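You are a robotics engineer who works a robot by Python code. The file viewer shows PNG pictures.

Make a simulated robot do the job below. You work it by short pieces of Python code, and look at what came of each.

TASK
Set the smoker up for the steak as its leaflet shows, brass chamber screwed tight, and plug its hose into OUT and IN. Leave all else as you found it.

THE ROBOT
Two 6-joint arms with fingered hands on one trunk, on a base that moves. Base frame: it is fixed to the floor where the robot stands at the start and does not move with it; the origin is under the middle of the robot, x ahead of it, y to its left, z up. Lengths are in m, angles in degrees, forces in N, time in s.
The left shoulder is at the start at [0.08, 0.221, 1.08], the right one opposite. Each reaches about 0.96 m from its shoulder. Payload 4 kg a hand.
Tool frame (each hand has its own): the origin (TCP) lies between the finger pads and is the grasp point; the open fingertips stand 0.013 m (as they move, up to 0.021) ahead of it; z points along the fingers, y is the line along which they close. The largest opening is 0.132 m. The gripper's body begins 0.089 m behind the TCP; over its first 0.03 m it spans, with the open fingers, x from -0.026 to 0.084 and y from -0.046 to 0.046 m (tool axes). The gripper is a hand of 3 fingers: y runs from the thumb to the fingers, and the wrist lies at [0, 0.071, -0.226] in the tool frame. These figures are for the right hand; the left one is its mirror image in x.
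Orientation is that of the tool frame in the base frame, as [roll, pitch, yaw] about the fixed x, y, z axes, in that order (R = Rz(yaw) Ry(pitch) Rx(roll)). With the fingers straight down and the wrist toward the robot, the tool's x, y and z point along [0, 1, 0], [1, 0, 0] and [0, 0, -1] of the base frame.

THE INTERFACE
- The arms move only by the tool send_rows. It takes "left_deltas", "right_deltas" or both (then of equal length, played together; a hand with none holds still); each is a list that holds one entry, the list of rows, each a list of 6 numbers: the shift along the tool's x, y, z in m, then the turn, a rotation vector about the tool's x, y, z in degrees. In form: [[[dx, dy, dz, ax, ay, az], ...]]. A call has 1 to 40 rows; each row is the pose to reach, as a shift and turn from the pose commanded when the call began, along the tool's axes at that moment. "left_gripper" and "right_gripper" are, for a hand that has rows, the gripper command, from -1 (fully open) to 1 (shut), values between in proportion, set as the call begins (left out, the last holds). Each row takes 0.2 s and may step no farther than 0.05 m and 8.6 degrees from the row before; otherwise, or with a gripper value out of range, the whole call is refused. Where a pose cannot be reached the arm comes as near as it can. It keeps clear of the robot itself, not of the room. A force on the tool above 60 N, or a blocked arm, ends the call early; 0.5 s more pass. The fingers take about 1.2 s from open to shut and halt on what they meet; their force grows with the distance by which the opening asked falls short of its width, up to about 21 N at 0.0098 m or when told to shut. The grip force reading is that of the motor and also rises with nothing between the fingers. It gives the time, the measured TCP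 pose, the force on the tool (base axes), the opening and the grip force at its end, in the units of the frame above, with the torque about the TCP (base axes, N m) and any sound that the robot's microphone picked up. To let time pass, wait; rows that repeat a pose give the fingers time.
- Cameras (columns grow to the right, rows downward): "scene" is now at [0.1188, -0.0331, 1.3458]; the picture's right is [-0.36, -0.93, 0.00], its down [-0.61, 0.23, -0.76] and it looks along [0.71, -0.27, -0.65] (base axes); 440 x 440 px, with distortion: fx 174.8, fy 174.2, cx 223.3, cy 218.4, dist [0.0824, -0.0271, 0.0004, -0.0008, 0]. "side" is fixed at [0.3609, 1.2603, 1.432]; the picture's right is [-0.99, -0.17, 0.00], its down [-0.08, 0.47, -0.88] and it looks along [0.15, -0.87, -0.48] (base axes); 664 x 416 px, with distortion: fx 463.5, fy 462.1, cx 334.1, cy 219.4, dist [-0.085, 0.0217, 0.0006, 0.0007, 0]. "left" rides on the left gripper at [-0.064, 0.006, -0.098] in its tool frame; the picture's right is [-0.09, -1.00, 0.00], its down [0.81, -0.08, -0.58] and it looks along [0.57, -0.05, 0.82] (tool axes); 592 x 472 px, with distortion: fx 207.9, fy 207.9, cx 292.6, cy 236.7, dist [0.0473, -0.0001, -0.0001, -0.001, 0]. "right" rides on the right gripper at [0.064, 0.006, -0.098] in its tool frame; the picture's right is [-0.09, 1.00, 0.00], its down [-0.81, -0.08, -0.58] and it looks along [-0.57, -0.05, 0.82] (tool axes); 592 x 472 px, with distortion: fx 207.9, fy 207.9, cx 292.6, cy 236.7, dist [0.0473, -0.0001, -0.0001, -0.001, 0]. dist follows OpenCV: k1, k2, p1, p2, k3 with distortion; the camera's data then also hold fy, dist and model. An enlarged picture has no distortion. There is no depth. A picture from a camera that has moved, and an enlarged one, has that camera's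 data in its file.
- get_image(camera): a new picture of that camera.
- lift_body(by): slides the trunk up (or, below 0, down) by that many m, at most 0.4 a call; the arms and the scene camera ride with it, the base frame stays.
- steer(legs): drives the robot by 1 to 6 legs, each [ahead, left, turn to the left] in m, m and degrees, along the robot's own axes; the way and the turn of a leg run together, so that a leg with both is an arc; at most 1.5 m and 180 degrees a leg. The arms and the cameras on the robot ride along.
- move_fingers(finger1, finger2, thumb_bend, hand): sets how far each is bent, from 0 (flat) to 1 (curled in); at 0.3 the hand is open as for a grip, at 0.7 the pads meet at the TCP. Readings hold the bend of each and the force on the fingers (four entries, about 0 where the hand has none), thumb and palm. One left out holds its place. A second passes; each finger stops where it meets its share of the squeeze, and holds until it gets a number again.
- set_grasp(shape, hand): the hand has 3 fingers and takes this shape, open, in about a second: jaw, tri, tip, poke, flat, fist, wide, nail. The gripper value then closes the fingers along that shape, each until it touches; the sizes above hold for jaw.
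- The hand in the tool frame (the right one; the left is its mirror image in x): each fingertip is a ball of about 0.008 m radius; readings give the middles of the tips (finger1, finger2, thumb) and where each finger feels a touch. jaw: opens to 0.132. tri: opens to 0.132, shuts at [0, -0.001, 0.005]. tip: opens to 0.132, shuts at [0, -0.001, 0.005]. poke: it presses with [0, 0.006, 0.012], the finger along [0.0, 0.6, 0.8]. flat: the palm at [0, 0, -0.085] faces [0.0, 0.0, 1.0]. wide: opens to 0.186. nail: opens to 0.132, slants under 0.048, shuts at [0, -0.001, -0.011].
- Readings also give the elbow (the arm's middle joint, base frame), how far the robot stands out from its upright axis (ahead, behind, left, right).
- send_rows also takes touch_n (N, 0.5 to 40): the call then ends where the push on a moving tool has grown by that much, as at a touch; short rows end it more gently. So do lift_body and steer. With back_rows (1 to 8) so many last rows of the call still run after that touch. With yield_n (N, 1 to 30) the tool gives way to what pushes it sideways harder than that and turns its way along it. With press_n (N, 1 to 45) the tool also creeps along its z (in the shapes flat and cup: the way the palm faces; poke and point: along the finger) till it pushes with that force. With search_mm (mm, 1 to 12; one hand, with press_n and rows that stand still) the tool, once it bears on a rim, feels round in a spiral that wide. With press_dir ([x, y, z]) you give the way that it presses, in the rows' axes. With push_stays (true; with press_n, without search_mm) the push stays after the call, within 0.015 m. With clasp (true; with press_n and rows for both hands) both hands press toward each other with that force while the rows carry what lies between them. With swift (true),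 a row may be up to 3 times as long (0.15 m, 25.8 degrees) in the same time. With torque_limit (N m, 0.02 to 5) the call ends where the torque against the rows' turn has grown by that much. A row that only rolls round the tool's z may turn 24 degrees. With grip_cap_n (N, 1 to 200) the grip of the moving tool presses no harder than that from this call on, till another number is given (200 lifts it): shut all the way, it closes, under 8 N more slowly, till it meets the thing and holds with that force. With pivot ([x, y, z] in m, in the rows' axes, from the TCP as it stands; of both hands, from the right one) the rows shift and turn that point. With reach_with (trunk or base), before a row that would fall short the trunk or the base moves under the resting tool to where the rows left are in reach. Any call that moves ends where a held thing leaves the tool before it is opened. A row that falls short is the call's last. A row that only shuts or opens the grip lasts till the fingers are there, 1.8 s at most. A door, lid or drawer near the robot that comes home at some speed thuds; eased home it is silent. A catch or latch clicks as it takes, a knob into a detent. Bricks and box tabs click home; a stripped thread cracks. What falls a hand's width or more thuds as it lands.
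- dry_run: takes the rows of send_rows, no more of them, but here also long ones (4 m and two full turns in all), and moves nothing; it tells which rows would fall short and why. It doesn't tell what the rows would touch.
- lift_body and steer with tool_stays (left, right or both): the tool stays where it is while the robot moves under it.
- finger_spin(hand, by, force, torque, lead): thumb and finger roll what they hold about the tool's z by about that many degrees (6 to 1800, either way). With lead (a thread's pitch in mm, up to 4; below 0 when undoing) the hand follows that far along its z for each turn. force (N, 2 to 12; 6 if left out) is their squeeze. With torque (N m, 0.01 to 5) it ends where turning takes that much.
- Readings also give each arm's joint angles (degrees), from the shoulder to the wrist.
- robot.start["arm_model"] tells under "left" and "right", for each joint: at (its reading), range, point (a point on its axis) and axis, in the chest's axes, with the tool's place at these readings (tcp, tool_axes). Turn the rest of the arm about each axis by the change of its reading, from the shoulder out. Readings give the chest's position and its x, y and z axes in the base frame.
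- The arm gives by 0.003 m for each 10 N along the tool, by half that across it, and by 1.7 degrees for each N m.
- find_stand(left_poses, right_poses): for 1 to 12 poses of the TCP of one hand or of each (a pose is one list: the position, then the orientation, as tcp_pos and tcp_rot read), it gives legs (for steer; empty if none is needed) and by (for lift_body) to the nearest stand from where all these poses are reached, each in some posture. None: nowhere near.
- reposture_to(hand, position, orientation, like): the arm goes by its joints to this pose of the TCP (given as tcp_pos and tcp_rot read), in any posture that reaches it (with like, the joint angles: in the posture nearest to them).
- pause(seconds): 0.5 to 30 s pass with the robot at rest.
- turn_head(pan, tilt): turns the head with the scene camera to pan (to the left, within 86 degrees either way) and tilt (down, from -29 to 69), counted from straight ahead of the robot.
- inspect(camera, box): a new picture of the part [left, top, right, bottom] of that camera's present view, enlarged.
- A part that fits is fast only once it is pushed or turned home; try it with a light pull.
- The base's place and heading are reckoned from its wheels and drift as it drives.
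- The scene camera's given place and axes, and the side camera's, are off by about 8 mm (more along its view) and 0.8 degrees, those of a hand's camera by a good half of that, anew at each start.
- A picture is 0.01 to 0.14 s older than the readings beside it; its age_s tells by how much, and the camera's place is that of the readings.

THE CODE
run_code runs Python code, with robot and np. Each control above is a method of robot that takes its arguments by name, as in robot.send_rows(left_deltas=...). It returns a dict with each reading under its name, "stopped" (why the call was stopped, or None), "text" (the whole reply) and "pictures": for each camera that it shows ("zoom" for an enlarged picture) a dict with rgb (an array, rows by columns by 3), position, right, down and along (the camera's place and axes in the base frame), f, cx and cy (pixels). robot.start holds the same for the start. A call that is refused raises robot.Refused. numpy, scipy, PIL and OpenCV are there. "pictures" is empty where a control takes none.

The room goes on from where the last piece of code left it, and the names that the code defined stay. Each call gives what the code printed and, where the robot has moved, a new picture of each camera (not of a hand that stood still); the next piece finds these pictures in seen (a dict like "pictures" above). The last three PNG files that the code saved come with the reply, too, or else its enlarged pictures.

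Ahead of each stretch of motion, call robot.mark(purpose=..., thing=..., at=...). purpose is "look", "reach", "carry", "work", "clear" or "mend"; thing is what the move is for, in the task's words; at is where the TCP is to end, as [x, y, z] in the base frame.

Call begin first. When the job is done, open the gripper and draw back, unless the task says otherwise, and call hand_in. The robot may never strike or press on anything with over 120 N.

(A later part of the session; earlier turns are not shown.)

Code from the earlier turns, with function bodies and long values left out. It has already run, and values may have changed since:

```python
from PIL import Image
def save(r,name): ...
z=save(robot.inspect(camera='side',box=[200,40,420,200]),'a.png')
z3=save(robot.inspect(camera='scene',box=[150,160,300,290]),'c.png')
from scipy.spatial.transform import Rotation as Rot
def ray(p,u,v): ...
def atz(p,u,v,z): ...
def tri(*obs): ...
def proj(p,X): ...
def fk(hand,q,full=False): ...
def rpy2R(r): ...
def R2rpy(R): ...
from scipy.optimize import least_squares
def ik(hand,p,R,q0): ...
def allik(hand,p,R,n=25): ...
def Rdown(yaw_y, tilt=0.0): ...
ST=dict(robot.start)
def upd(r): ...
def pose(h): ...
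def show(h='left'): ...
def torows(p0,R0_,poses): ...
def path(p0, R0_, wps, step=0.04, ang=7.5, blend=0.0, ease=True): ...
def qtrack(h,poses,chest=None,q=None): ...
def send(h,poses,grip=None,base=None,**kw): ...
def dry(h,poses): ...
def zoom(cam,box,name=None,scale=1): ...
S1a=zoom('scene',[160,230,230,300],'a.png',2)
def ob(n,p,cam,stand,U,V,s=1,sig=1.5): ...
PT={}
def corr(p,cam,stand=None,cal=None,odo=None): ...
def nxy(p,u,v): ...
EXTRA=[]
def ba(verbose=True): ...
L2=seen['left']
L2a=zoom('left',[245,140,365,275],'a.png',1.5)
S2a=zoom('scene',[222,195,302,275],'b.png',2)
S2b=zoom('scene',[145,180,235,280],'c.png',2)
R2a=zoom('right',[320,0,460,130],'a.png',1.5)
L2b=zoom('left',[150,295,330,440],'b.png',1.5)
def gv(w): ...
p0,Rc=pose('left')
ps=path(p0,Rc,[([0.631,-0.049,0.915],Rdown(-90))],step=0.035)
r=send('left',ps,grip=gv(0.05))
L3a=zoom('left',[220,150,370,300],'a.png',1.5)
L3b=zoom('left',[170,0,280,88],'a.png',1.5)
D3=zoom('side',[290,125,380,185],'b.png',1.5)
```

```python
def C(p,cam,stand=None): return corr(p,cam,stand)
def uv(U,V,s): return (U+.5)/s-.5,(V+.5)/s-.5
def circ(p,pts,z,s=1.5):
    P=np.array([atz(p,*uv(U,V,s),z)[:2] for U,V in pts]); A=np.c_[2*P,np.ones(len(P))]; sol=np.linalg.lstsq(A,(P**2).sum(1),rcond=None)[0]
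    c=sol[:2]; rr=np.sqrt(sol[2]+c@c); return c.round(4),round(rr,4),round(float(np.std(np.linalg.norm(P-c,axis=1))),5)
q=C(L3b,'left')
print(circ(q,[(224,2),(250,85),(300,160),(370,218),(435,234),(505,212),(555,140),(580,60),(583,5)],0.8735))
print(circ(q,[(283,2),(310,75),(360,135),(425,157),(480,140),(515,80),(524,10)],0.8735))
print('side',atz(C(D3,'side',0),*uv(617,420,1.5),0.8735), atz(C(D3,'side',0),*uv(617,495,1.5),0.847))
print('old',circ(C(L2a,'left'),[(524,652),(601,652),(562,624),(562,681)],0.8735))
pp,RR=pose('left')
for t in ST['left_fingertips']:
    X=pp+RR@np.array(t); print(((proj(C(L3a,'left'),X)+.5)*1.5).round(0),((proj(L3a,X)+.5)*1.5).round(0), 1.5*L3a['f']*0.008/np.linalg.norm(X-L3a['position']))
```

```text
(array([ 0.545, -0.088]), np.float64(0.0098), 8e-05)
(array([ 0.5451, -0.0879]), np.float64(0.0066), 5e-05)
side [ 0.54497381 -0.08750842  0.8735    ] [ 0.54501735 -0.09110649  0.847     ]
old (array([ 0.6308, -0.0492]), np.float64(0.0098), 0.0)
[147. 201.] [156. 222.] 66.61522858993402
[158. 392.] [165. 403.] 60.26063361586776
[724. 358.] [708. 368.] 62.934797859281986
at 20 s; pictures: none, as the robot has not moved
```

```python
from PIL import ImageDraw
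def overlay(p,pts,name,s=1.5,rad=None,lines=None):
    im=Image.fromarray(np.asarray(p['rgb']).astype('uint8')); im=im.resize((int(im.width*s),int(im.height*s)),Image.LANCZOS); d=ImageDraw.Draw(im)
    for X in pts:
        u=(proj(p,X)+.5)*s-.5; rr=3 if rad is None else s*p['f']*rad/((np.array(X)-p['position'])@p['along'])
        d.ellipse([u[0]-rr,u[1]-rr,u[0]+rr,u[1]+rr],outline=(255,0,0)); d.point(tuple(u),fill=(255,0,0))
    for L in (lines or []):
        d.line([tuple((proj(p,X)+.5)*s-.5) for X in L],fill=(255,0,255),width=1)
    im.save(name)
tips=[pp+RR@np.array(t) for t in ST['left_fingertips']]
D3b=zoom('side',[300,135,340,170])
overlay(C(D3b,'side',0),tips,'a.png',1.5,0.008)
overlay(C(L3a,'left'),tips,'b.png',1.5,0.008)
```

```text
at 20 s; pictures: a.png, b.png
```

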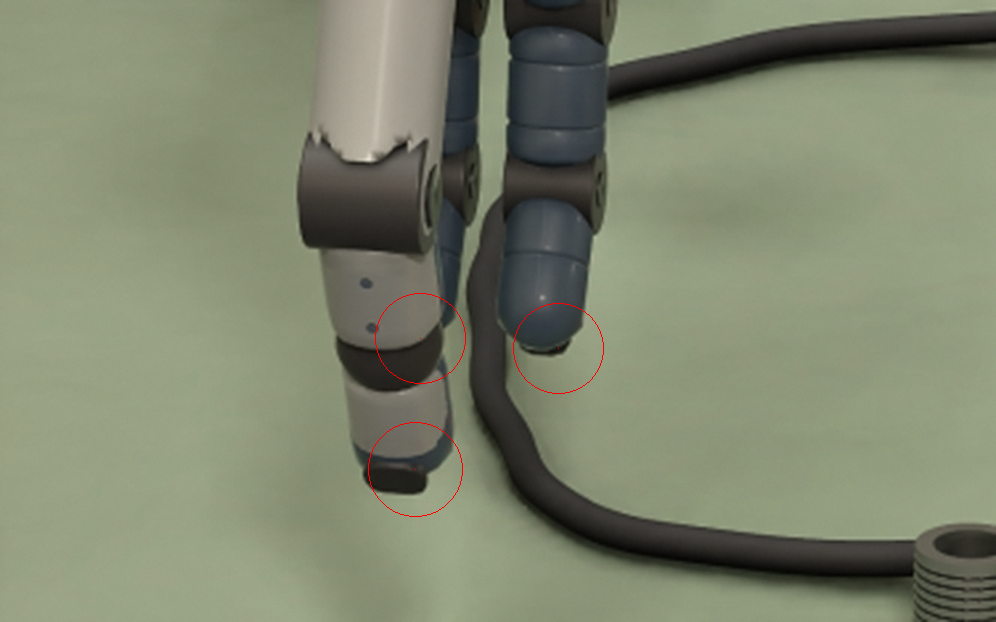

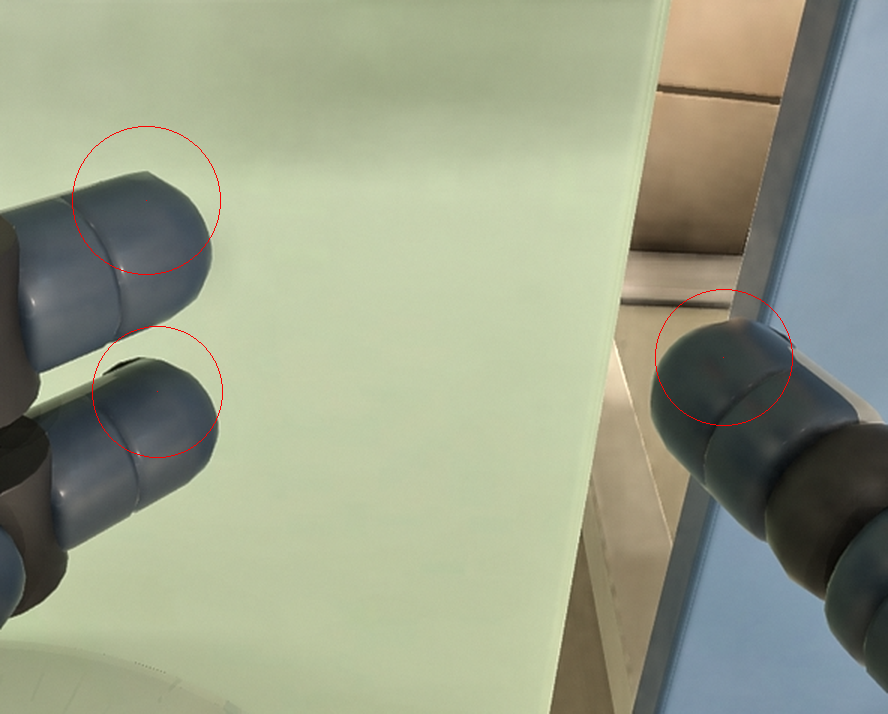

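```python
KNOWN={}
def known(n,X,sig=0.0007):
    KNOWN[n]=np.array(X); PT[n]=np.array(X)
    EXTRA.append(lambda cal,odo,pt,n=n,sig=sig:(pt[n]-KNOWN[n])/sig)
for n,X,(U,V) in zip(['t1','t2','t3'],tips,[(138,246),(153,423),(719,388)]):
    ob(n,L3a,'left',2,U,V,1.5,3); known(n,X)
ob('t1',D3b,'side',0,541,303,1.5,3); ob('t3',D3b,'side',0,401,431,1.5,3)
ob('filter2',D3,'side',0,617,420,1.5)
u_=proj(C(L3b,'left'),[0.545,-0.088,0.8735]); ob('filter2',L3b,'left',2,u_[0],u_[1],1,3)
EXTRA.append(lambda cal,odo,pt:(pt['filter2'][2]-pt['filter'][2])/0.0003)
ob('tipA',D3,'side',0,790,425,1.5); ob('tipB',D3,'side',0,795,118,1.5)
ba()
```

```text
scene [  1.2   1.8 -13. ] [-0.02  0.15  0.34]
side [ 5.6  6.  -4.5] [-0.47  0.11 -0.37]
left [ 0.3 -2.6  7.3] [ 0.23 -0.14 -0.36]
right [-0.   0.9  4.7] [-0.14 -0.12 -0.16]
{0: array([-0.0029,  0.0031, -0.0013]), 1: array([ 0.0006, -0.0004, -0.001 ])}
boardBL [ 0.893  -0.4587  0.8555] sd [2.  1.6 2.2] [0.3, 0.3, 0.1]
boardBR [ 0.9069 -0.8353  0.862 ] sd [10.   5.1 12.9] [0.3, 0.3]
boardFL [ 0.6748 -0.4693  0.8552] sd [1.5 1.4 2. ] [0.1, 0.4, 0.4, 0.2]
brass [ 0.9456 -0.3453  0.8846] sd [2.2 1.6 1.8] [1.1, 0.7, 0.3, 0.6, 0.5]
filter [ 0.6291 -0.0481  0.8672] sd [1.2 1.  1.2] [0.6, 0.6, 0.5, 0.6, 0.3, 0.2]
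filter2 [ 0.5422 -0.0886  0.8672] sd [0.9 0.8 1.2] [0.6, 0.1]
h0 [ 0.8188 -0.6579  0.9032] sd [ 9.9  3.  16.8] [0.2, 0.1]
h1 [ 0.7912 -0.6536  0.9019] sd [ 9.1  2.9 16.5] [0.2, 0.1]
h2 [ 0.7619 -0.6603  0.9043] sd [ 8.4  3.  16.1] [0.1, 0.1]
h3 [ 0.7394 -0.6774  0.9033] sd [ 7.8  3.2 16. ] [0.1, 0.1]
h4 [ 0.7243 -0.7021  0.9037] sd [ 7.5  3.6 15.9] [0.0, 0.0]
h6 [ 0.7267 -0.7585  0.9038] sd [ 7.6  4.7 16.1] [0.0, 0.0]
hm1 [ 0.844  -0.6731  0.9021] sd [10.6  3.3 17.2] [0.0, 0.0]
knob [ 0.8441 -0.1364  0.9855] sd [1.7 1.2 1.3] [0.4, 0.8, 0.4, 1.0, 0.5, 1.5]
leafBL [ 0.4409 -0.5533  0.8437] sd [1.5 1.9 2.3] [0.1, 0.3, 0.4, 1.3]
leafBR [ 0.4599 -0.9691  0.8491] sd [2.4 3.3 3.2] [0.4, 0.7, 0.4, 1.7]
leafTL [ 0.5902 -0.5448  1.1058] sd [1.7 1.5 2. ] [0.6, 0.5, 0.2]
neck [ 0.729  -0.5304  0.995 ] sd [1.7 1.5 1.9] [0.8, 0.5, 0.4, 0.6]
out [ 0.682  -0.5328  0.9237] sd [5.3 1.5 8.9] [0.2, 0.2]
standBL [ 0.631  -0.5431  0.8446] sd [1.6 1.5 2.2] [0.2, 0.3, 0.4]
t1 [ 0.6185 -0.0804  0.9086] sd [0.6 0.6 0.7] [0.6, 1.3]
t2 [ 0.6429 -0.0807  0.9077] sd [0.6 0.6 0.7] [0.4]
t3 [ 0.6301 -0.0143  0.9101] sd [0.6 0.6 0.6] [0.7, 0.4]
tableBL [1.0204 0.0074 0.8412] sd [2.2 1.8 1.9] [0.6, 0.1, 0.7, 0.5, 1.0]
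tableFL [ 0.3838 -0.0246  0.8396] sd [1.3 1.4 2.1] [1.4, 1.7, 0.7, 0.8]
tipA [ 0.4938 -0.1365  0.8494] sd [0.9 0.9 1.2] [0.6, 0.6, 0.6, 0.3, 0.4, 0.3, 0.3]
tipB [ 0.5265 -0.4355  0.8493] sd [1.3 1.9 1.8] [0.6, 0.6, 1.2, 0.5]
at 20 s; pictures: none, as the robot has not moved
```

```python
robot.mark(purpose='reach',thing='mesh filter',at=[0.5422,-0.0886,0.868])
p0,Rc=pose('left'); Rt=Rdown(-90)
ps=path(p0,Rc,[([0.5422,-0.0886,0.899],Rt)],step=0.03)+path([0.5422,-0.0886,0.899],Rt,[([0.5422,-0.0886,0.868],Rt)],step=0.011,ease=False)
rr=dry('left',ps)
if 'every row' in rr['text']:
    r=send('left',ps,grip=gv(0.036)); print(ST['left_fingertips'])
    L4=zoom('left',[220,150,370,300])
    pp,RR=pose('left'); overlay(C(L4,'left'),[pp+RR@np.array(t) for t in ST['left_fingertips']]+[PT['filter2']],'a.png',1.5,0.008)
    D4=zoom('side',[325,145,365,180],'b.png',1.5)
```

```text
every row is in reach
left fingertips at the last pose, as now bent (base frame): [[0.53, -0.124, 0.863], [0.554, -0.123, 0.864], [0.542, -0.056, 0.865]]
t 22.0 stop None | left p [0.5418, -0.0879, 0.8691] r [180.0, 0.1, 0.4] F [-0.4, -0.2, 0.1] T [-0.02, -0.01, -0.01] open 0.0363 grip 0.1 q [30.2, -18.3, 0.0, 113.5, -35.4, -75.9, -116.5]
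[[-0.012, 0.0255, 0.0055], [0.0123, 0.0259, 0.0047], [-0.0002, -0.0271, 0.0041]]
at 22 s; pictures: scene, left, side, a.png, b.png
```

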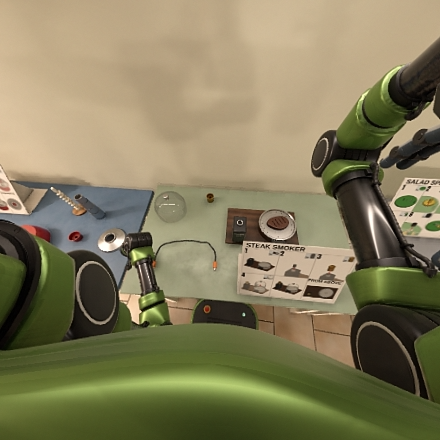

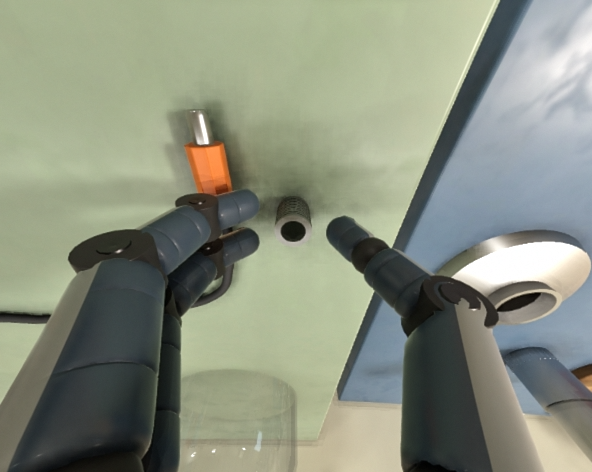

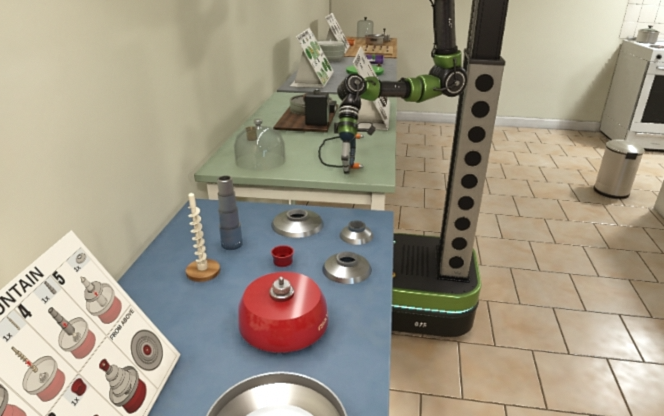

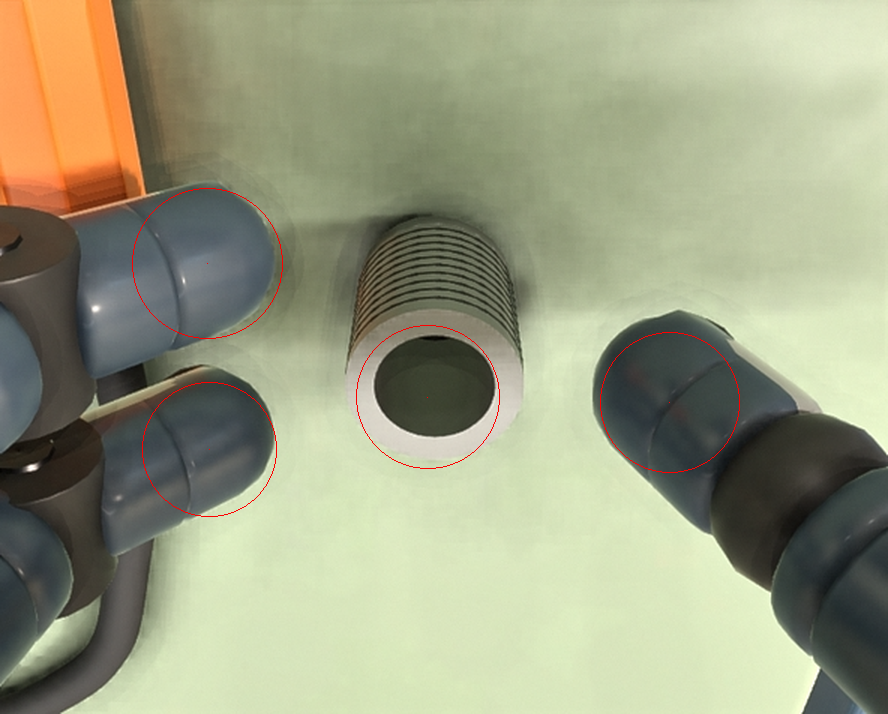

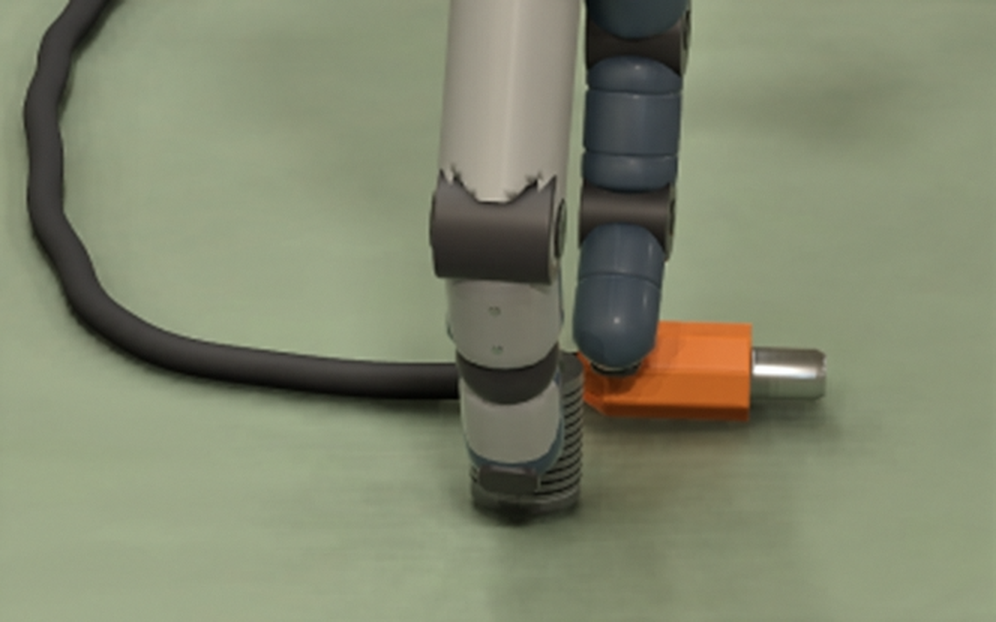

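```python
p0,Rc=pose('left')
tg=p0+[0.0003,0,-0.0025]
r=send('left',[(tg,Rc)]*5,grip=1.0,grip_cap_n=8); print(ST['left_fingertips'],ST['left_finger forces'],ST['left_bend'])
print(r['text'][:900])
L5=zoom('left',[220,150,370,300],'a.png',1.5)
```

```text
t 23.6 stop None | left p [0.5425, -0.0894, 0.866] r [180.0, 0.1, 0.4] F [0.2, -0.7, 1.1] T [0.01, 0.0, -0.03] open 0.0095 grip 5.7 q [30.2, -18.3, 0.0, 113.1, -35.4, -75.5, -116.3]
[[-0.0113, 0.0131, 0.0049], [0.0119, 0.0144, 0.006], [-0.0002, -0.0142, 0.0029]] [2.9, 4.1, 0.0, 0.0, 6.7, 0.0] [0.67, 0.66, 0.67]
t: 23.6
left_tcp_pos: [0.5425, -0.0894, 0.866]
left_tcp_rot: [180.0, 0.1, 0.4]
left_wrist_force: [0.2, -0.7, 1.1]
left_mean force: [-0.28, 0.12, 0.15]
left_ft_torque: [0.01, 0.0, -0.03]
left_opening: 0.0095
left_finger_force: 5.7
left_shape: tip
left_bend: [0.67, 0.66, 0.67]
left_finger forces: [2.9, 4.1, 0.0, 0.0, 6.7, 0.0]
left_fingertips: [[-0.0113, 0.0131, 0.0049], [0.0119, 0.0144, 0.006], [-0.0002, -0.0142, 0.0029]]
left_touch: [[-0.0068, 0.0081, 0.0058], [0.0071, 0.0091, 0.006], [-0.0002, -0.0072, 0.0038]]
left_joint angles: [30.2, -18.3, 0.0, 113.1, -35.4, -75.5, -116.3]
left_elbow: [0.2426, -0.3307, 1.1023]
right_tcp_pos: [0.4924, -0.729, 1.5258]
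right_tcp_rot: [-179.9, 0.0, 89.7]
right_wrist_force: [-0.8, -0.2, -0.8]
right_mean force: [0.01, -0.19, -0.14]
right_ft_torque: [-0.04, -0.01, 0.02]
right_opening: 0.1318
right_finger_force: 0.1
right_shape: jaw
right_bend: [0.3, 0.3, 0
at 24 s; pictures: scene, left, side, a.png
```

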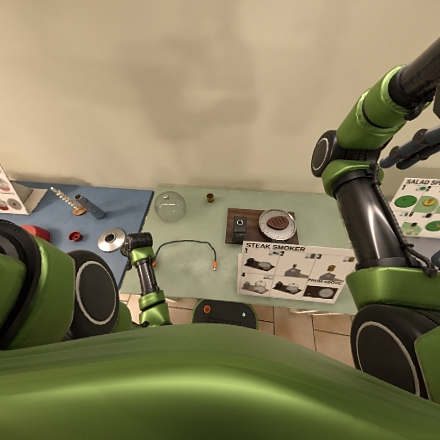

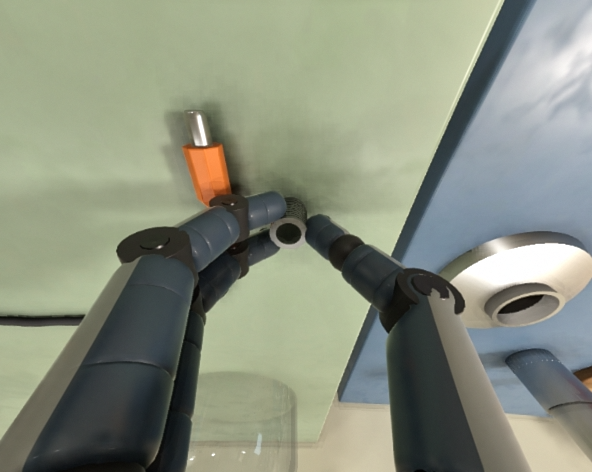

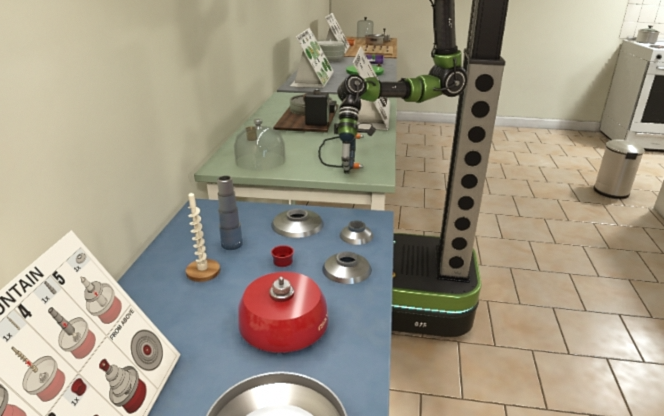

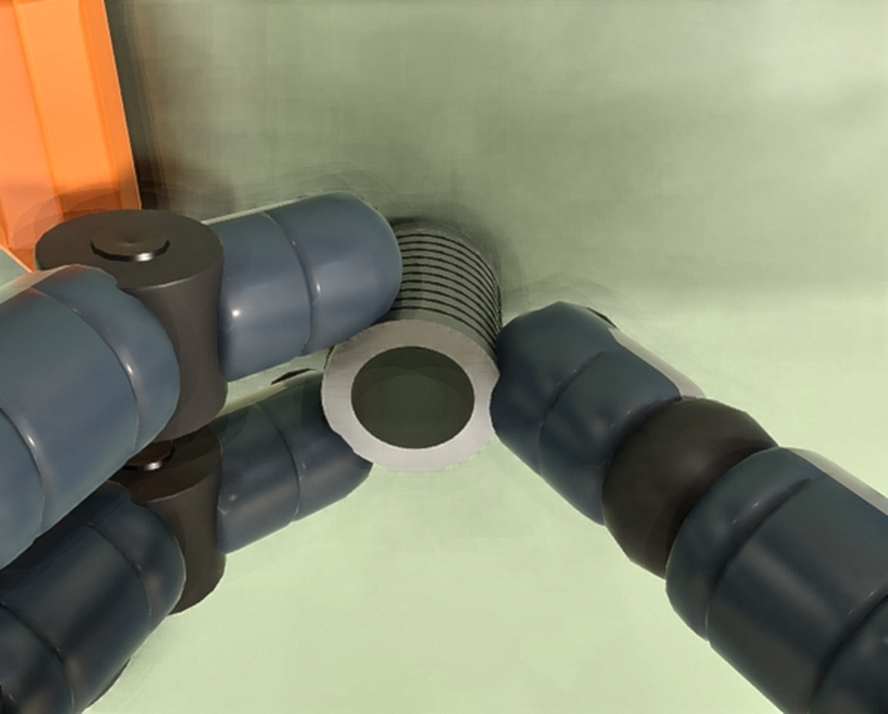

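```python
robot.mark(purpose='carry',thing='mesh filter',at=[0.729,-0.530,1.012])
p0,Rc=pose('left'); Rn=Rdown(-145)
ps=path(p0,Rc,[(p0+[0,0,0.05],Rc),([0.66,-0.33,1.045],Rdown(-122)),([0.729,-0.5304,1.045],Rn)],step=0.04,blend=0.8)
print(len(ps),qtrack('left',ps)[::4])
rr=dry('left',ps)
if 'every row' in rr['text']:
    r=send('left',ps); print(ST['left_fingertips'],ST.get('left_touch'))
    L6=zoom('left',[220,120,370,270],'a.png',1.5)
    D6=zoom('side',[295,70,335,105],'b.png',1.5)
```

```text
15 [([30, -18, 116, -35, -78, -118], np.float64(0.0)), ([6, -16, 129, -37, -96, -120], np.float64(0.0)), ([-17, -3, 129, -41, -109, -124], np.float64(0.0)), ([-33, 11, 113, -41, -107, -123], np.float64(0.0))]
every row is in reach
left fingertips at the last pose, as now bent (base frame): [[0.71, -0.529, 1.042], [0.723, -0.549, 1.041], [0.739, -0.524, 1.043]]
t 28.2 stop None | left p [0.7259, -0.5313, 1.0442] r [179.7, -0.2, -55.1] F [-0.5, 0.0, -0.4] T [-0.01, 0.02, 0.0] open 0.0104 grip 7.8 q [-38.0, 15.9, 0.0, 106.6, -39.4, -104.7, -123.1]
[[-0.0117, 0.0125, 0.0049], [0.0124, 0.0137, 0.0054], [0.0, -0.0125, 0.0037]] [[-0.0068, 0.0078, 0.0051], [0.0082, 0.0091, 0.005], [0.0002, -0.0061, 0.0046]]
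at 28 s; pictures: scene, left, side, a.png, b.png
```

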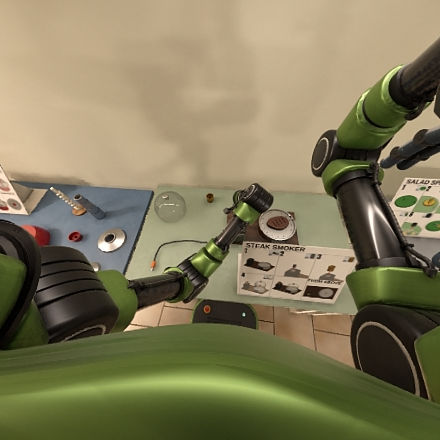

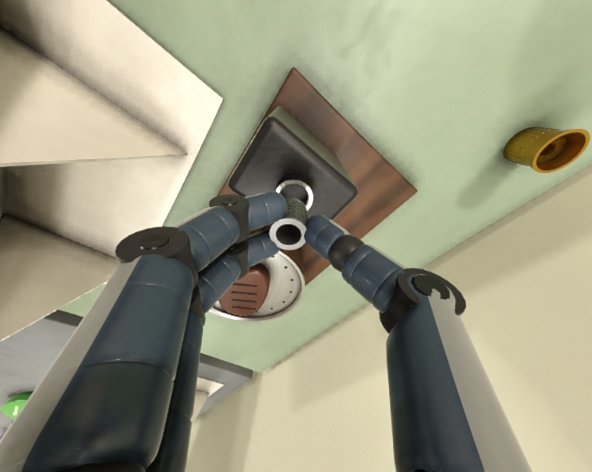

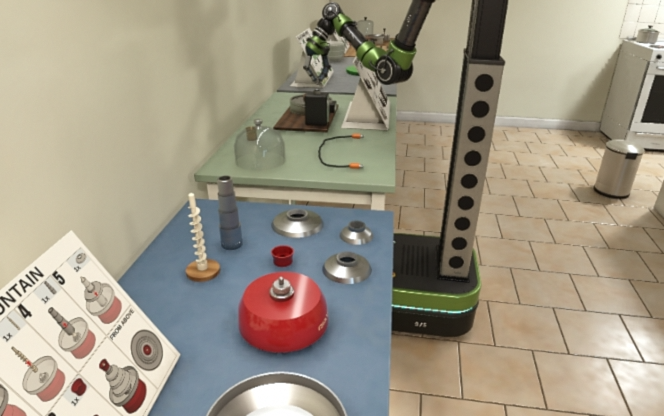

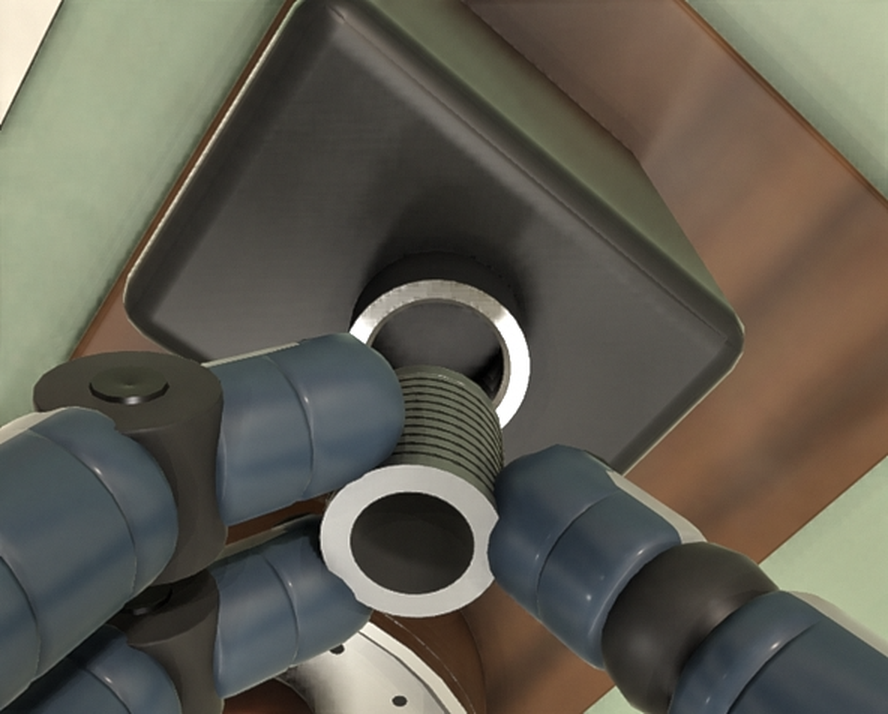

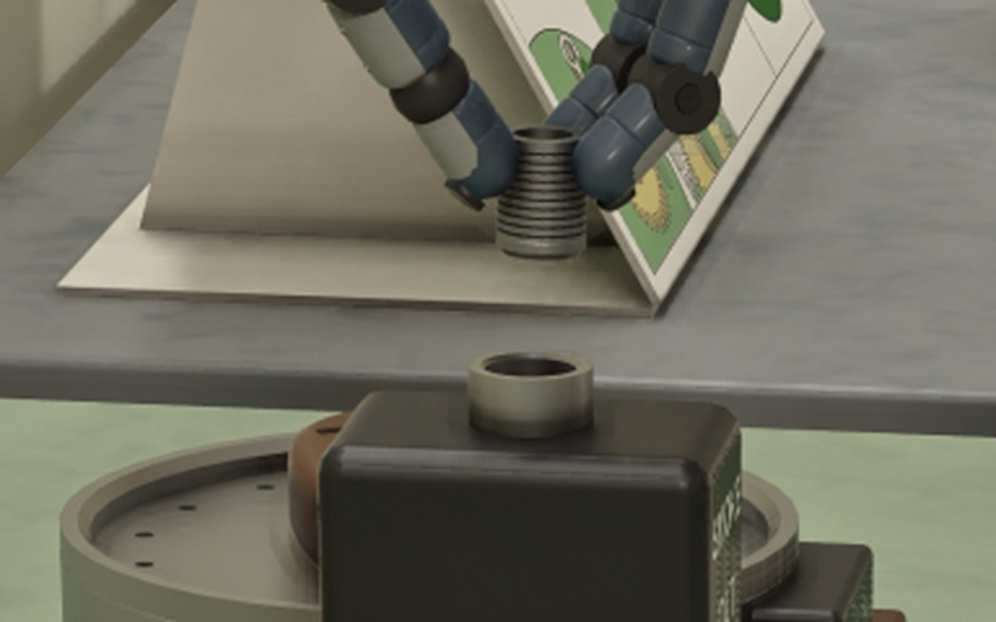

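```python
L6f=seen['left']
ob('neck',D6,'side',0,531,366,1.5,1.5)
q=C(L6,'left')
c,rr_,e=circ(q,[(440,280),(400,287),(368,308),(351,332),(480,290),(512,315),(530,360),(520,398),(502,424)],0.995); print('neck outer',c,rr_,e)
print('neck inner',circ(q,[(440,298),(405,306),(378,330),(475,308),(500,331),(510,362),(503,396)],0.995))
u_=proj(q,[c[0],c[1],0.995]); ob('neck',L6,'left',2,u_[0],u_[1],1,1.5)
ob('boardFL',L6f,'left',2,294,68,1,.7); ob('boardBL',L6f,'left',2,417,190,1,.7); ob('standBL',L6f,'left',2,223,98,1,.7)
L6b=zoom('left',[490,110,592,190],'a.png',1.5)
pp,RR=pose('left'); print('tips',[ (pp+RR@np.array(t)).round(4) for t in ST['left_fingertips']])
print('top',tri((C(L6,'left'),*uv(411,541,1.5)),(C(D6,'side',0),*uv(549,133,1.5))))
print('neck',tri((C(L6,'left'),*u_),(C(D6,'side',0),*uv(531,366,1.5))))
ba()
```

```text
neck outer [ 0.7264 -0.5312] 0.0138 0.00012
neck inner (array([ 0.7265, -0.5309]), np.float64(0.0108), 6e-05)
tips [array([ 0.7089, -0.5289,  1.0393]), array([ 0.7217, -0.5493,  1.0389]), array([ 0.7361, -0.5242,  1.0404])]
top (array([ 0.7232, -0.5304,  1.0458]), [0.0007, 0.0007])
neck (array([ 0.7278, -0.5316,  0.9937]), [0.001, 0.001])
scene [  1.1   3.5 -13. ] [0.   0.17 0.42]
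side [ 5.2  5.4 -5. ] [-0.5   0.17 -0.33]
left [ 0.5 -2.6  6.8] [ 0.28 -0.13 -0.29]
right [-0.5  0.7  5.7] [-0.13 -0.2  -0.15]
{0: array([-0.0025,  0.0037, -0.0027]), 1: array([-0.0001,  0.0001, -0.0021])}
boardBL [ 0.8914 -0.4594  0.8551] sd [1.5 1.2 1.9] [0.5, 0.0, 0.3, 0.5]
boardBR [ 0.9061 -0.8363  0.8601] sd [10.   5.  12.9] [0.4, 0.4]
boardFL [ 0.6742 -0.4699  0.8542] sd [0.9 0.9 1.7] [0.5, 0.9, 0.3, 0.3, 0.5]
brass [ 0.9445 -0.346   0.8843] sd [2.  1.5 1.7] [1.0, 0.8, 0.3, 0.7, 0.5]
filter [ 0.6289 -0.0481  0.8671] sd [1.2 1.  1.1] [0.7, 0.6, 0.6, 0.5, 0.4, 0.5]
filter2 [ 0.5417 -0.0885  0.8671] sd [0.8 0.7 1.1] [0.8, 0.2]
h0 [ 0.817  -0.6583  0.9032] sd [ 9.9  3.  16.9] [0.1, 0.1]
h1 [ 0.7895 -0.6541  0.9018] sd [ 9.2  2.9 16.6] [0.2, 0.1]
h2 [ 0.7603 -0.6606  0.9041] sd [ 8.4  3.  16.2] [0.1, 0.1]
h3 [ 0.7378 -0.6777  0.9029] sd [ 7.9  3.2 16.1] [0.1, 0.1]
h4 [ 0.7227 -0.7024  0.9033] sd [ 7.5  3.6 16. ] [0.1, 0.0]
h6 [ 0.7251 -0.7588  0.9035] sd [ 7.6  4.7 16.2] [0.0, 0.0]
hm1 [ 0.842  -0.6735  0.9023] sd [10.7  3.3 17.3] [0.0, 0.0]
knob [ 0.8435 -0.1368  0.9854] sd [1.5 1.1 1.3] [0.4, 0.8, 0.4, 1.1, 0.5, 1.9]
leafBL [ 0.4394 -0.5526  0.8433] sd [1.3 1.6 2.2] [0.1, 0.3, 0.4, 1.1]
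leafBR [ 0.4574 -0.9681  0.8484] sd [1.8 2.9 3. ] [0.4, 0.8, 0.3, 1.9]
leafTL [ 0.5886 -0.5449  1.1053] sd [1.3 1.2 1.9] [0.6, 0.6, 0.3]
neck [ 0.7271 -0.5311  0.994 ] sd [0.8 0.9 1.5] [1.0, 1.1, 0.1, 0.2, 0.4, 0.7]
out [ 0.6809 -0.5329  0.9227] sd [5.2 1.3 8.9] [0.4, 0.3]
standBL [ 0.6293 -0.5426  0.8444] sd [0.9 0.9 1.8] [0.4, 0.3, 0.3, 0.4]
t1 [ 0.6184 -0.0803  0.9086] sd [0.6 0.6 0.7] [0.6, 1.2]
t2 [ 0.6429 -0.0806  0.9076] sd [0.6 0.6 0.7] [0.5]
t3 [ 0.63   -0.0141  0.9101] sd [0.6 0.6 0.6] [0.6, 0.3]
tableBL [1.0201 0.0067 0.8413] sd [2.1 1.8 1.7] [0.7, 0.0, 0.9, 0.7, 1.4]
tableFL [ 0.3834 -0.024   0.8397] sd [1.2 1.3 2. ] [1.3, 1.6, 0.7, 0.7]
tipA [ 0.4934 -0.1363  0.8492] sd [0.8 0.8 1.2] [0.6, 0.6, 0.6, 0.5, 0.3, 0.2, 0.3]
tipB [ 0.5254 -0.4354  0.8488] sd [1.1 1.7 1.7] [0.6, 0.6, 1.0, 0.5]
at 28 s; pictures: a.png
```

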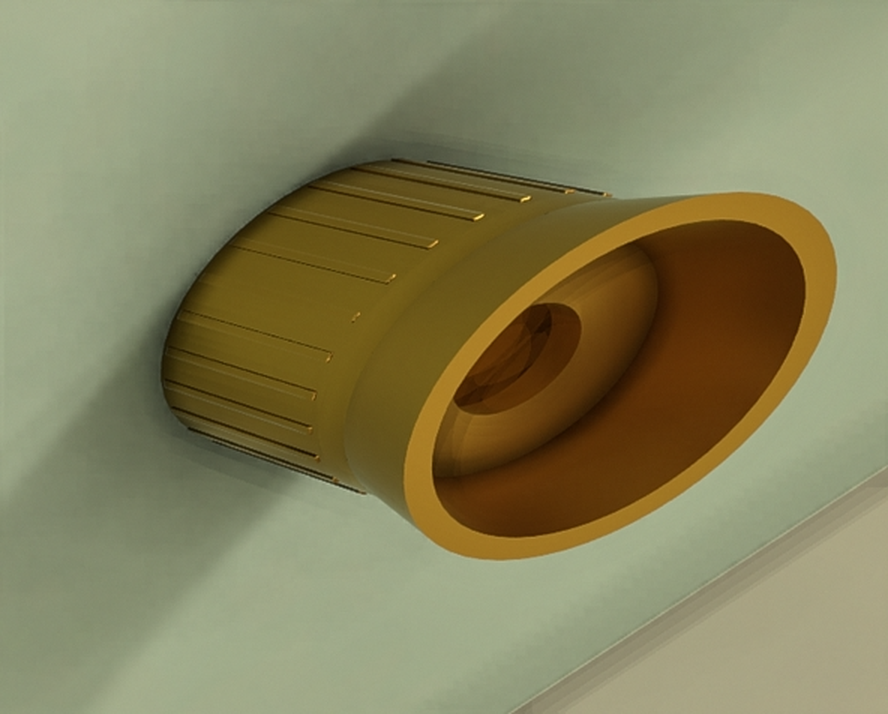

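```python
def ring(c,a,r,n=120):
    a=np.array(a,float)/np.linalg.norm(a); e1=np.cross(a,[0,1,0.01]); e1/=np.linalg.norm(e1); e2=np.cross(a,e1); t=np.linspace(0,2*np.pi,n)
    return np.array(c)+r*(np.outer(np.cos(t),e1)+np.outer(np.sin(t),e2))
def projs(p,X):
    d=np.array(X)-p['position']; zc=d@p['along']; return np.c_[p['cx']+p['f']*(d@p['right'])/zc,p['cy']+p['f']*(d@p['down'])/zc]
def ringres(p,c,a,r,pts,s=1.5):
    # signed radial miss (m) of each pixel ray in the ring's plane, scaled to pixels
    out=[]; U=projs(p,ring(c,a,r,720)); m=U.mean(0)
    for P in pts:
        w=np.array(uv(*P,s)); d=np.linalg.norm(U-w,axis=1); i=d.argmin(); j=(i+1)%719; t=U[j]-U[i-1 if i else 718]; n=np.array([t[1],-t[0]]); n/=np.linalg.norm(n)+1e-12
        if n@(U[i]-m)<0: n=-n
        out.append((w-U[i])@n)
    return np.array(out)
def silres(p,c,a,r,pts,s=1.5):
    a=np.array(a,float)/np.linalg.norm(a); out=[]
    for P in pts:
        o,d=ray(p,*uv(*P,s)); n=np.cross(d,a); n/=np.linalg.norm(n); out.append((abs((np.array(c)-o)@n)-r)*p['f']/np.linalg.norm(np.array(c)-o))
    return np.array(out)
qL=C(L6,'left'); qD=C(D6,'side',0)
def f(x):
    T=x[:3]; ax=np.array([x[3],x[4],1.]); ax/=np.linalg.norm(ax); r_=x[5]; B=T-ax*x[6]
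    return np.r_[ringres(qL,T,ax,r_,[(411,465),(350,483),(322,530),(460,477),(490,507),(490,585),(450,611),(411,616),(375,608)]),
      ringres(qL,B+ax*0.001,ax,r_,[(430,366),(405,369),(465,377),(490,400),(502,430)]),
      silres(qD,T+off,ax,r_,[(497,240),(499,205),(586,245),(587,212)]), projs(qD,[T+off])[0]-uv(549,133,1.5),(x[6]-0.027)/0.0003,(r_-0.0098)/0.0002]
nL=np.r_[circ(qL,[(440,280),(400,287),(368,308),(351,332),(480,290),(512,315),(530,360),(520,398),(502,424)],0.994)[0],0.994]
o,d=ray(qD,*uv(531,366,1.5)); off=o+d*((nL-o)@d)-nL; print('neck by hand cam',nL,'side offset',off)
s=least_squares(f,[0.7232,-0.5304,1.0458,0,0,0.0098,0.027],x_scale=[.001,.001,.001,.02,.02,.001,.001]); x=s.x
ax=np.array([x[3],x[4],1.]); ax/=np.linalg.norm(ax); T=x[:3]; B=T-ax*x[6]
print(x.round(4),s.fun.round(1)); print('bottom',B.round(4),'tilt',np.degrees(x[3:5]).round(1),'in tool',(RR.T@(B-pp)).round(4),(RR.T@ax).round(3))
overlay(qL,[],'a.png',1.5,lines=[ring(T,ax,x[5]),ring(B,ax,x[5]),ring(nL,[0,0,1],0.0108)])
```

```text
neck by hand cam [ 0.7267 -0.5312  0.994 ] side offset [ 0.00043982  0.00014683 -0.00023245]
[ 0.7227 -0.5302  1.0463 -0.0532 -0.0067  0.0097  0.0268] [-0.5 -0.4 -0.3  0.5 -0.6  1.3 -0.1 -0.6 -0.6 -0.1 -0.9 -0.2 -0.1  0.8
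  0.1 -0.3  1.4  1.1 -2.6 -1.  -0.7 -0.3]
bottom [ 0.7241 -0.53    1.0195] tilt [-3.  -0.4] in tool [-0.0022  0.0006  0.0247] [-0.021  0.053 -0.998]
at 28 s; pictures: a.png
```

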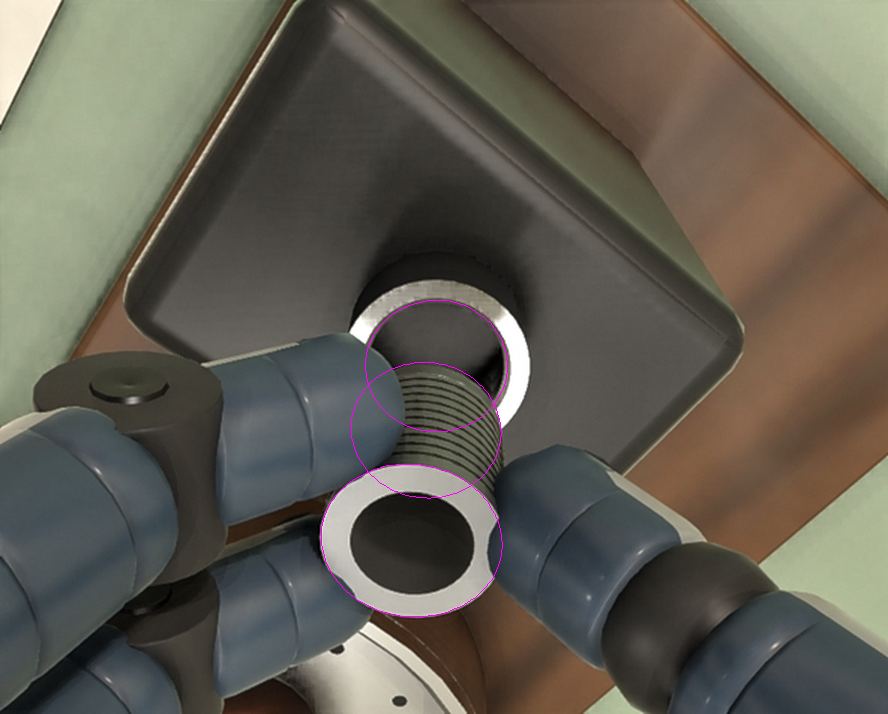

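```python
def align(a,b):
    a=np.array(a,float)/np.linalg.norm(a); b=np.array(b,float)/np.linalg.norm(b); v=np.cross(a,b); s_=np.linalg.norm(v)
    return np.eye(3) if s_<1e-9 else Rot.from_rotvec(v/s_*np.arctan2(s_,a@b)).as_matrix()
p0,Rc=pose('left'); bt=Rc.T@(B-p0); Rn=align(ax,[0,0,1])@Rc; N=np.array([0.7267,-0.5312,0.994])
def tcp_for(Bw): return np.array(Bw)-Rn@bt
ps=path(p0,Rc,[(tcp_for(N+[0,0,0.003]),Rn)],step=0.008,ang=1.5,ease=False)
r=send('left',ps)
p1,R1_=pose('left'); print('bottom',(p1+R1_@bt).round(4),'want',N)
L7=zoom('left',[220,150,370,300],'a.png',1.5); D7=zoom('side',[295,70,335,105],'b.png',1.5)
```

```text
t 29.2 stop None | left p [0.7315, -0.533, 1.0235] r [177.4, 1.2, -55.2] F [0.5, -0.4, 0.6] T [-0.04, -0.04, -0.01] open 0.0104 grip 8.0 q [-36.8, 16.6, 0.0, 102.3, -36.9, -103.4, -122.2]
bottom [ 0.7285 -0.5318  0.9989] want [ 0.7267 -0.5312  0.994 ]
at 29 s; pictures: scene, left, side, a.png, b.png
```

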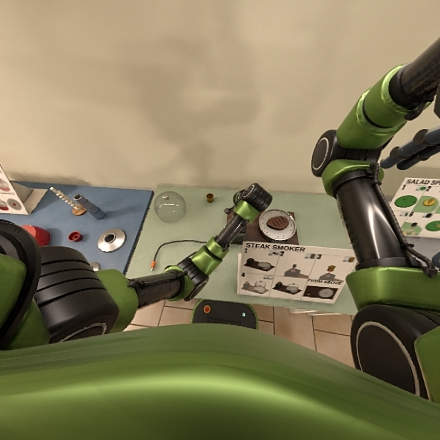

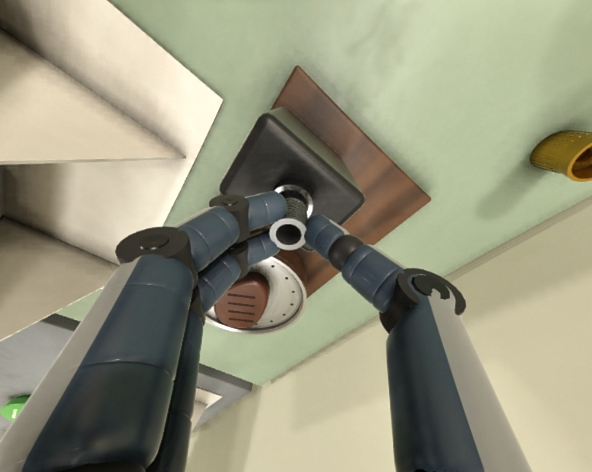

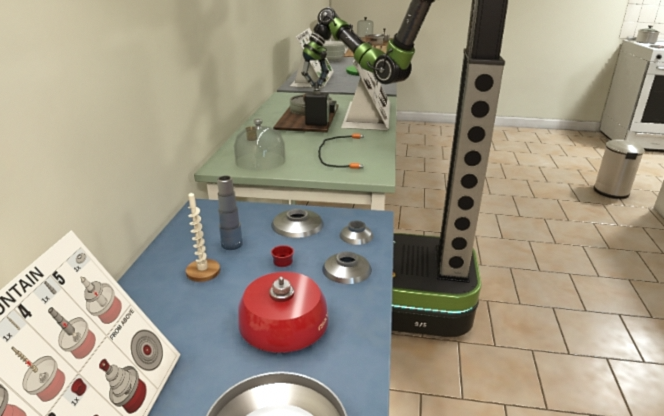

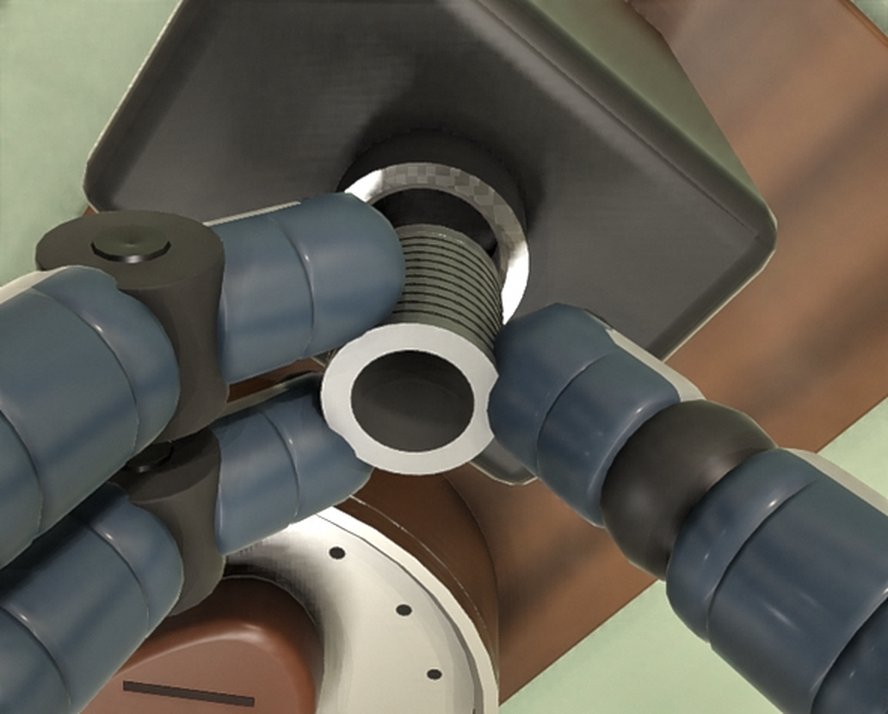

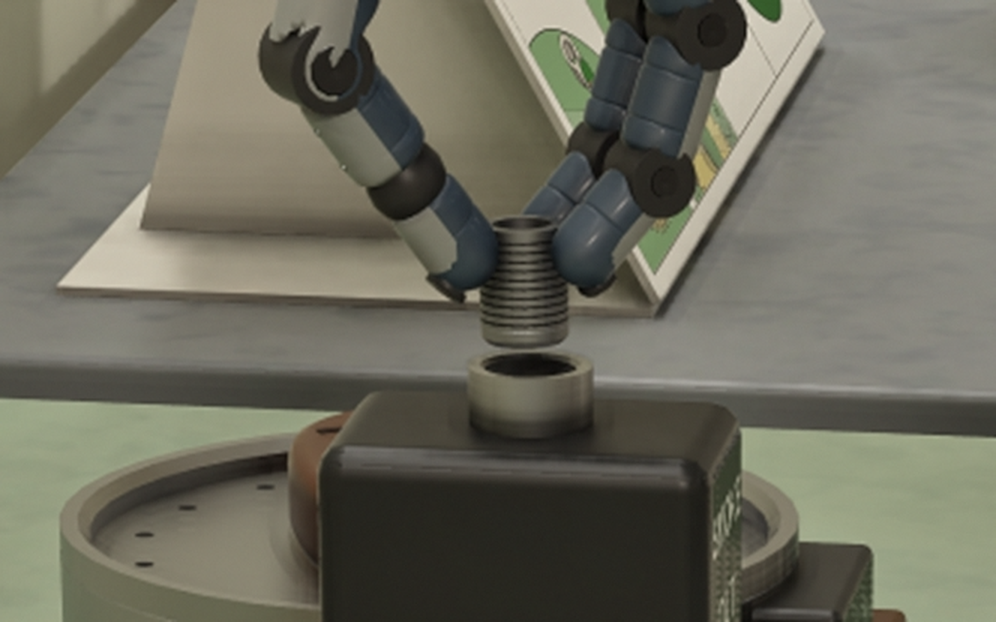

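```python
q7=C(L7,'left')
n7=circ(q7,[(420,163),(380,168),(346,191),(470,176),(505,203),(529,260),(521,298),(504,322)],0.994); print(n7)
p0,Rc=pose('left'); Bn=p0+Rc@bt; d=np.r_[n7[0]-Bn[:2],0]; print('corr',d)
d=np.array([-0.0015,0.5*(d[1]+0.0006),0]) if np.linalg.norm(d)<0.003 else d
ps=[(p0+d+[0,0,-0.001],Rc)]+[(p0+d+[0,0,-zz],Rc) for zz in (0.003,0.006,0.009,0.012,0.015,0.018)]
r=send('left',ps,touch_n=2.5); print(r['text'][:300])
p1,R1_=pose('left'); print('bottom',(p1+R1_@bt).round(4))
L8=zoom('left',[220,150,370,300],'a.png',1.5); D8=zoom('side',[295,70,335,105],'b.png',1.5)
```

```text
(array([ 0.7271, -0.5309]), np.float64(0.0143), 0.00013)
corr [-0.00142121  0.00090461  0.        ]
t 31.5 stop stopped in row 7 (left hand): the force on the tool changed by as much as was asked; the commanded pose now lies on the row's line, as far along as the tool got | left p [0.7309, -0.5311, 1.0078] r [177.4, 1.2, -55.2] F [-0.8, -1.1, 0.0] T [-0.01, -0.01, -0.02] open 0.0105 grip 7.9 q [-36.8, 15.4, 0.0, 101.1, -36.5, -101.4, -120.7]
t: 31.5
left_tcp_pos: [0.7309, -0.5311, 1.0078]
left_tcp_rot: [177.4, 1.2, -55.2]
left_wrist_force: [-0.8, -1.1, 0.0]
left_ft_torque: [-0.01, -0.01, -0.02]
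left_opening: 0.0105
left_finger_force: 7.9
left_shape: tip
left_bend: [0.67, 0.67, 0.67]
left_finger forces: [3.3, 5.7, 0.0, 0.2, 7.7, 0.0]
lef
bottom [ 0.7279 -0.5299  0.9832]
at 31 s; pictures: scene, left, side, a.png, b.png
```

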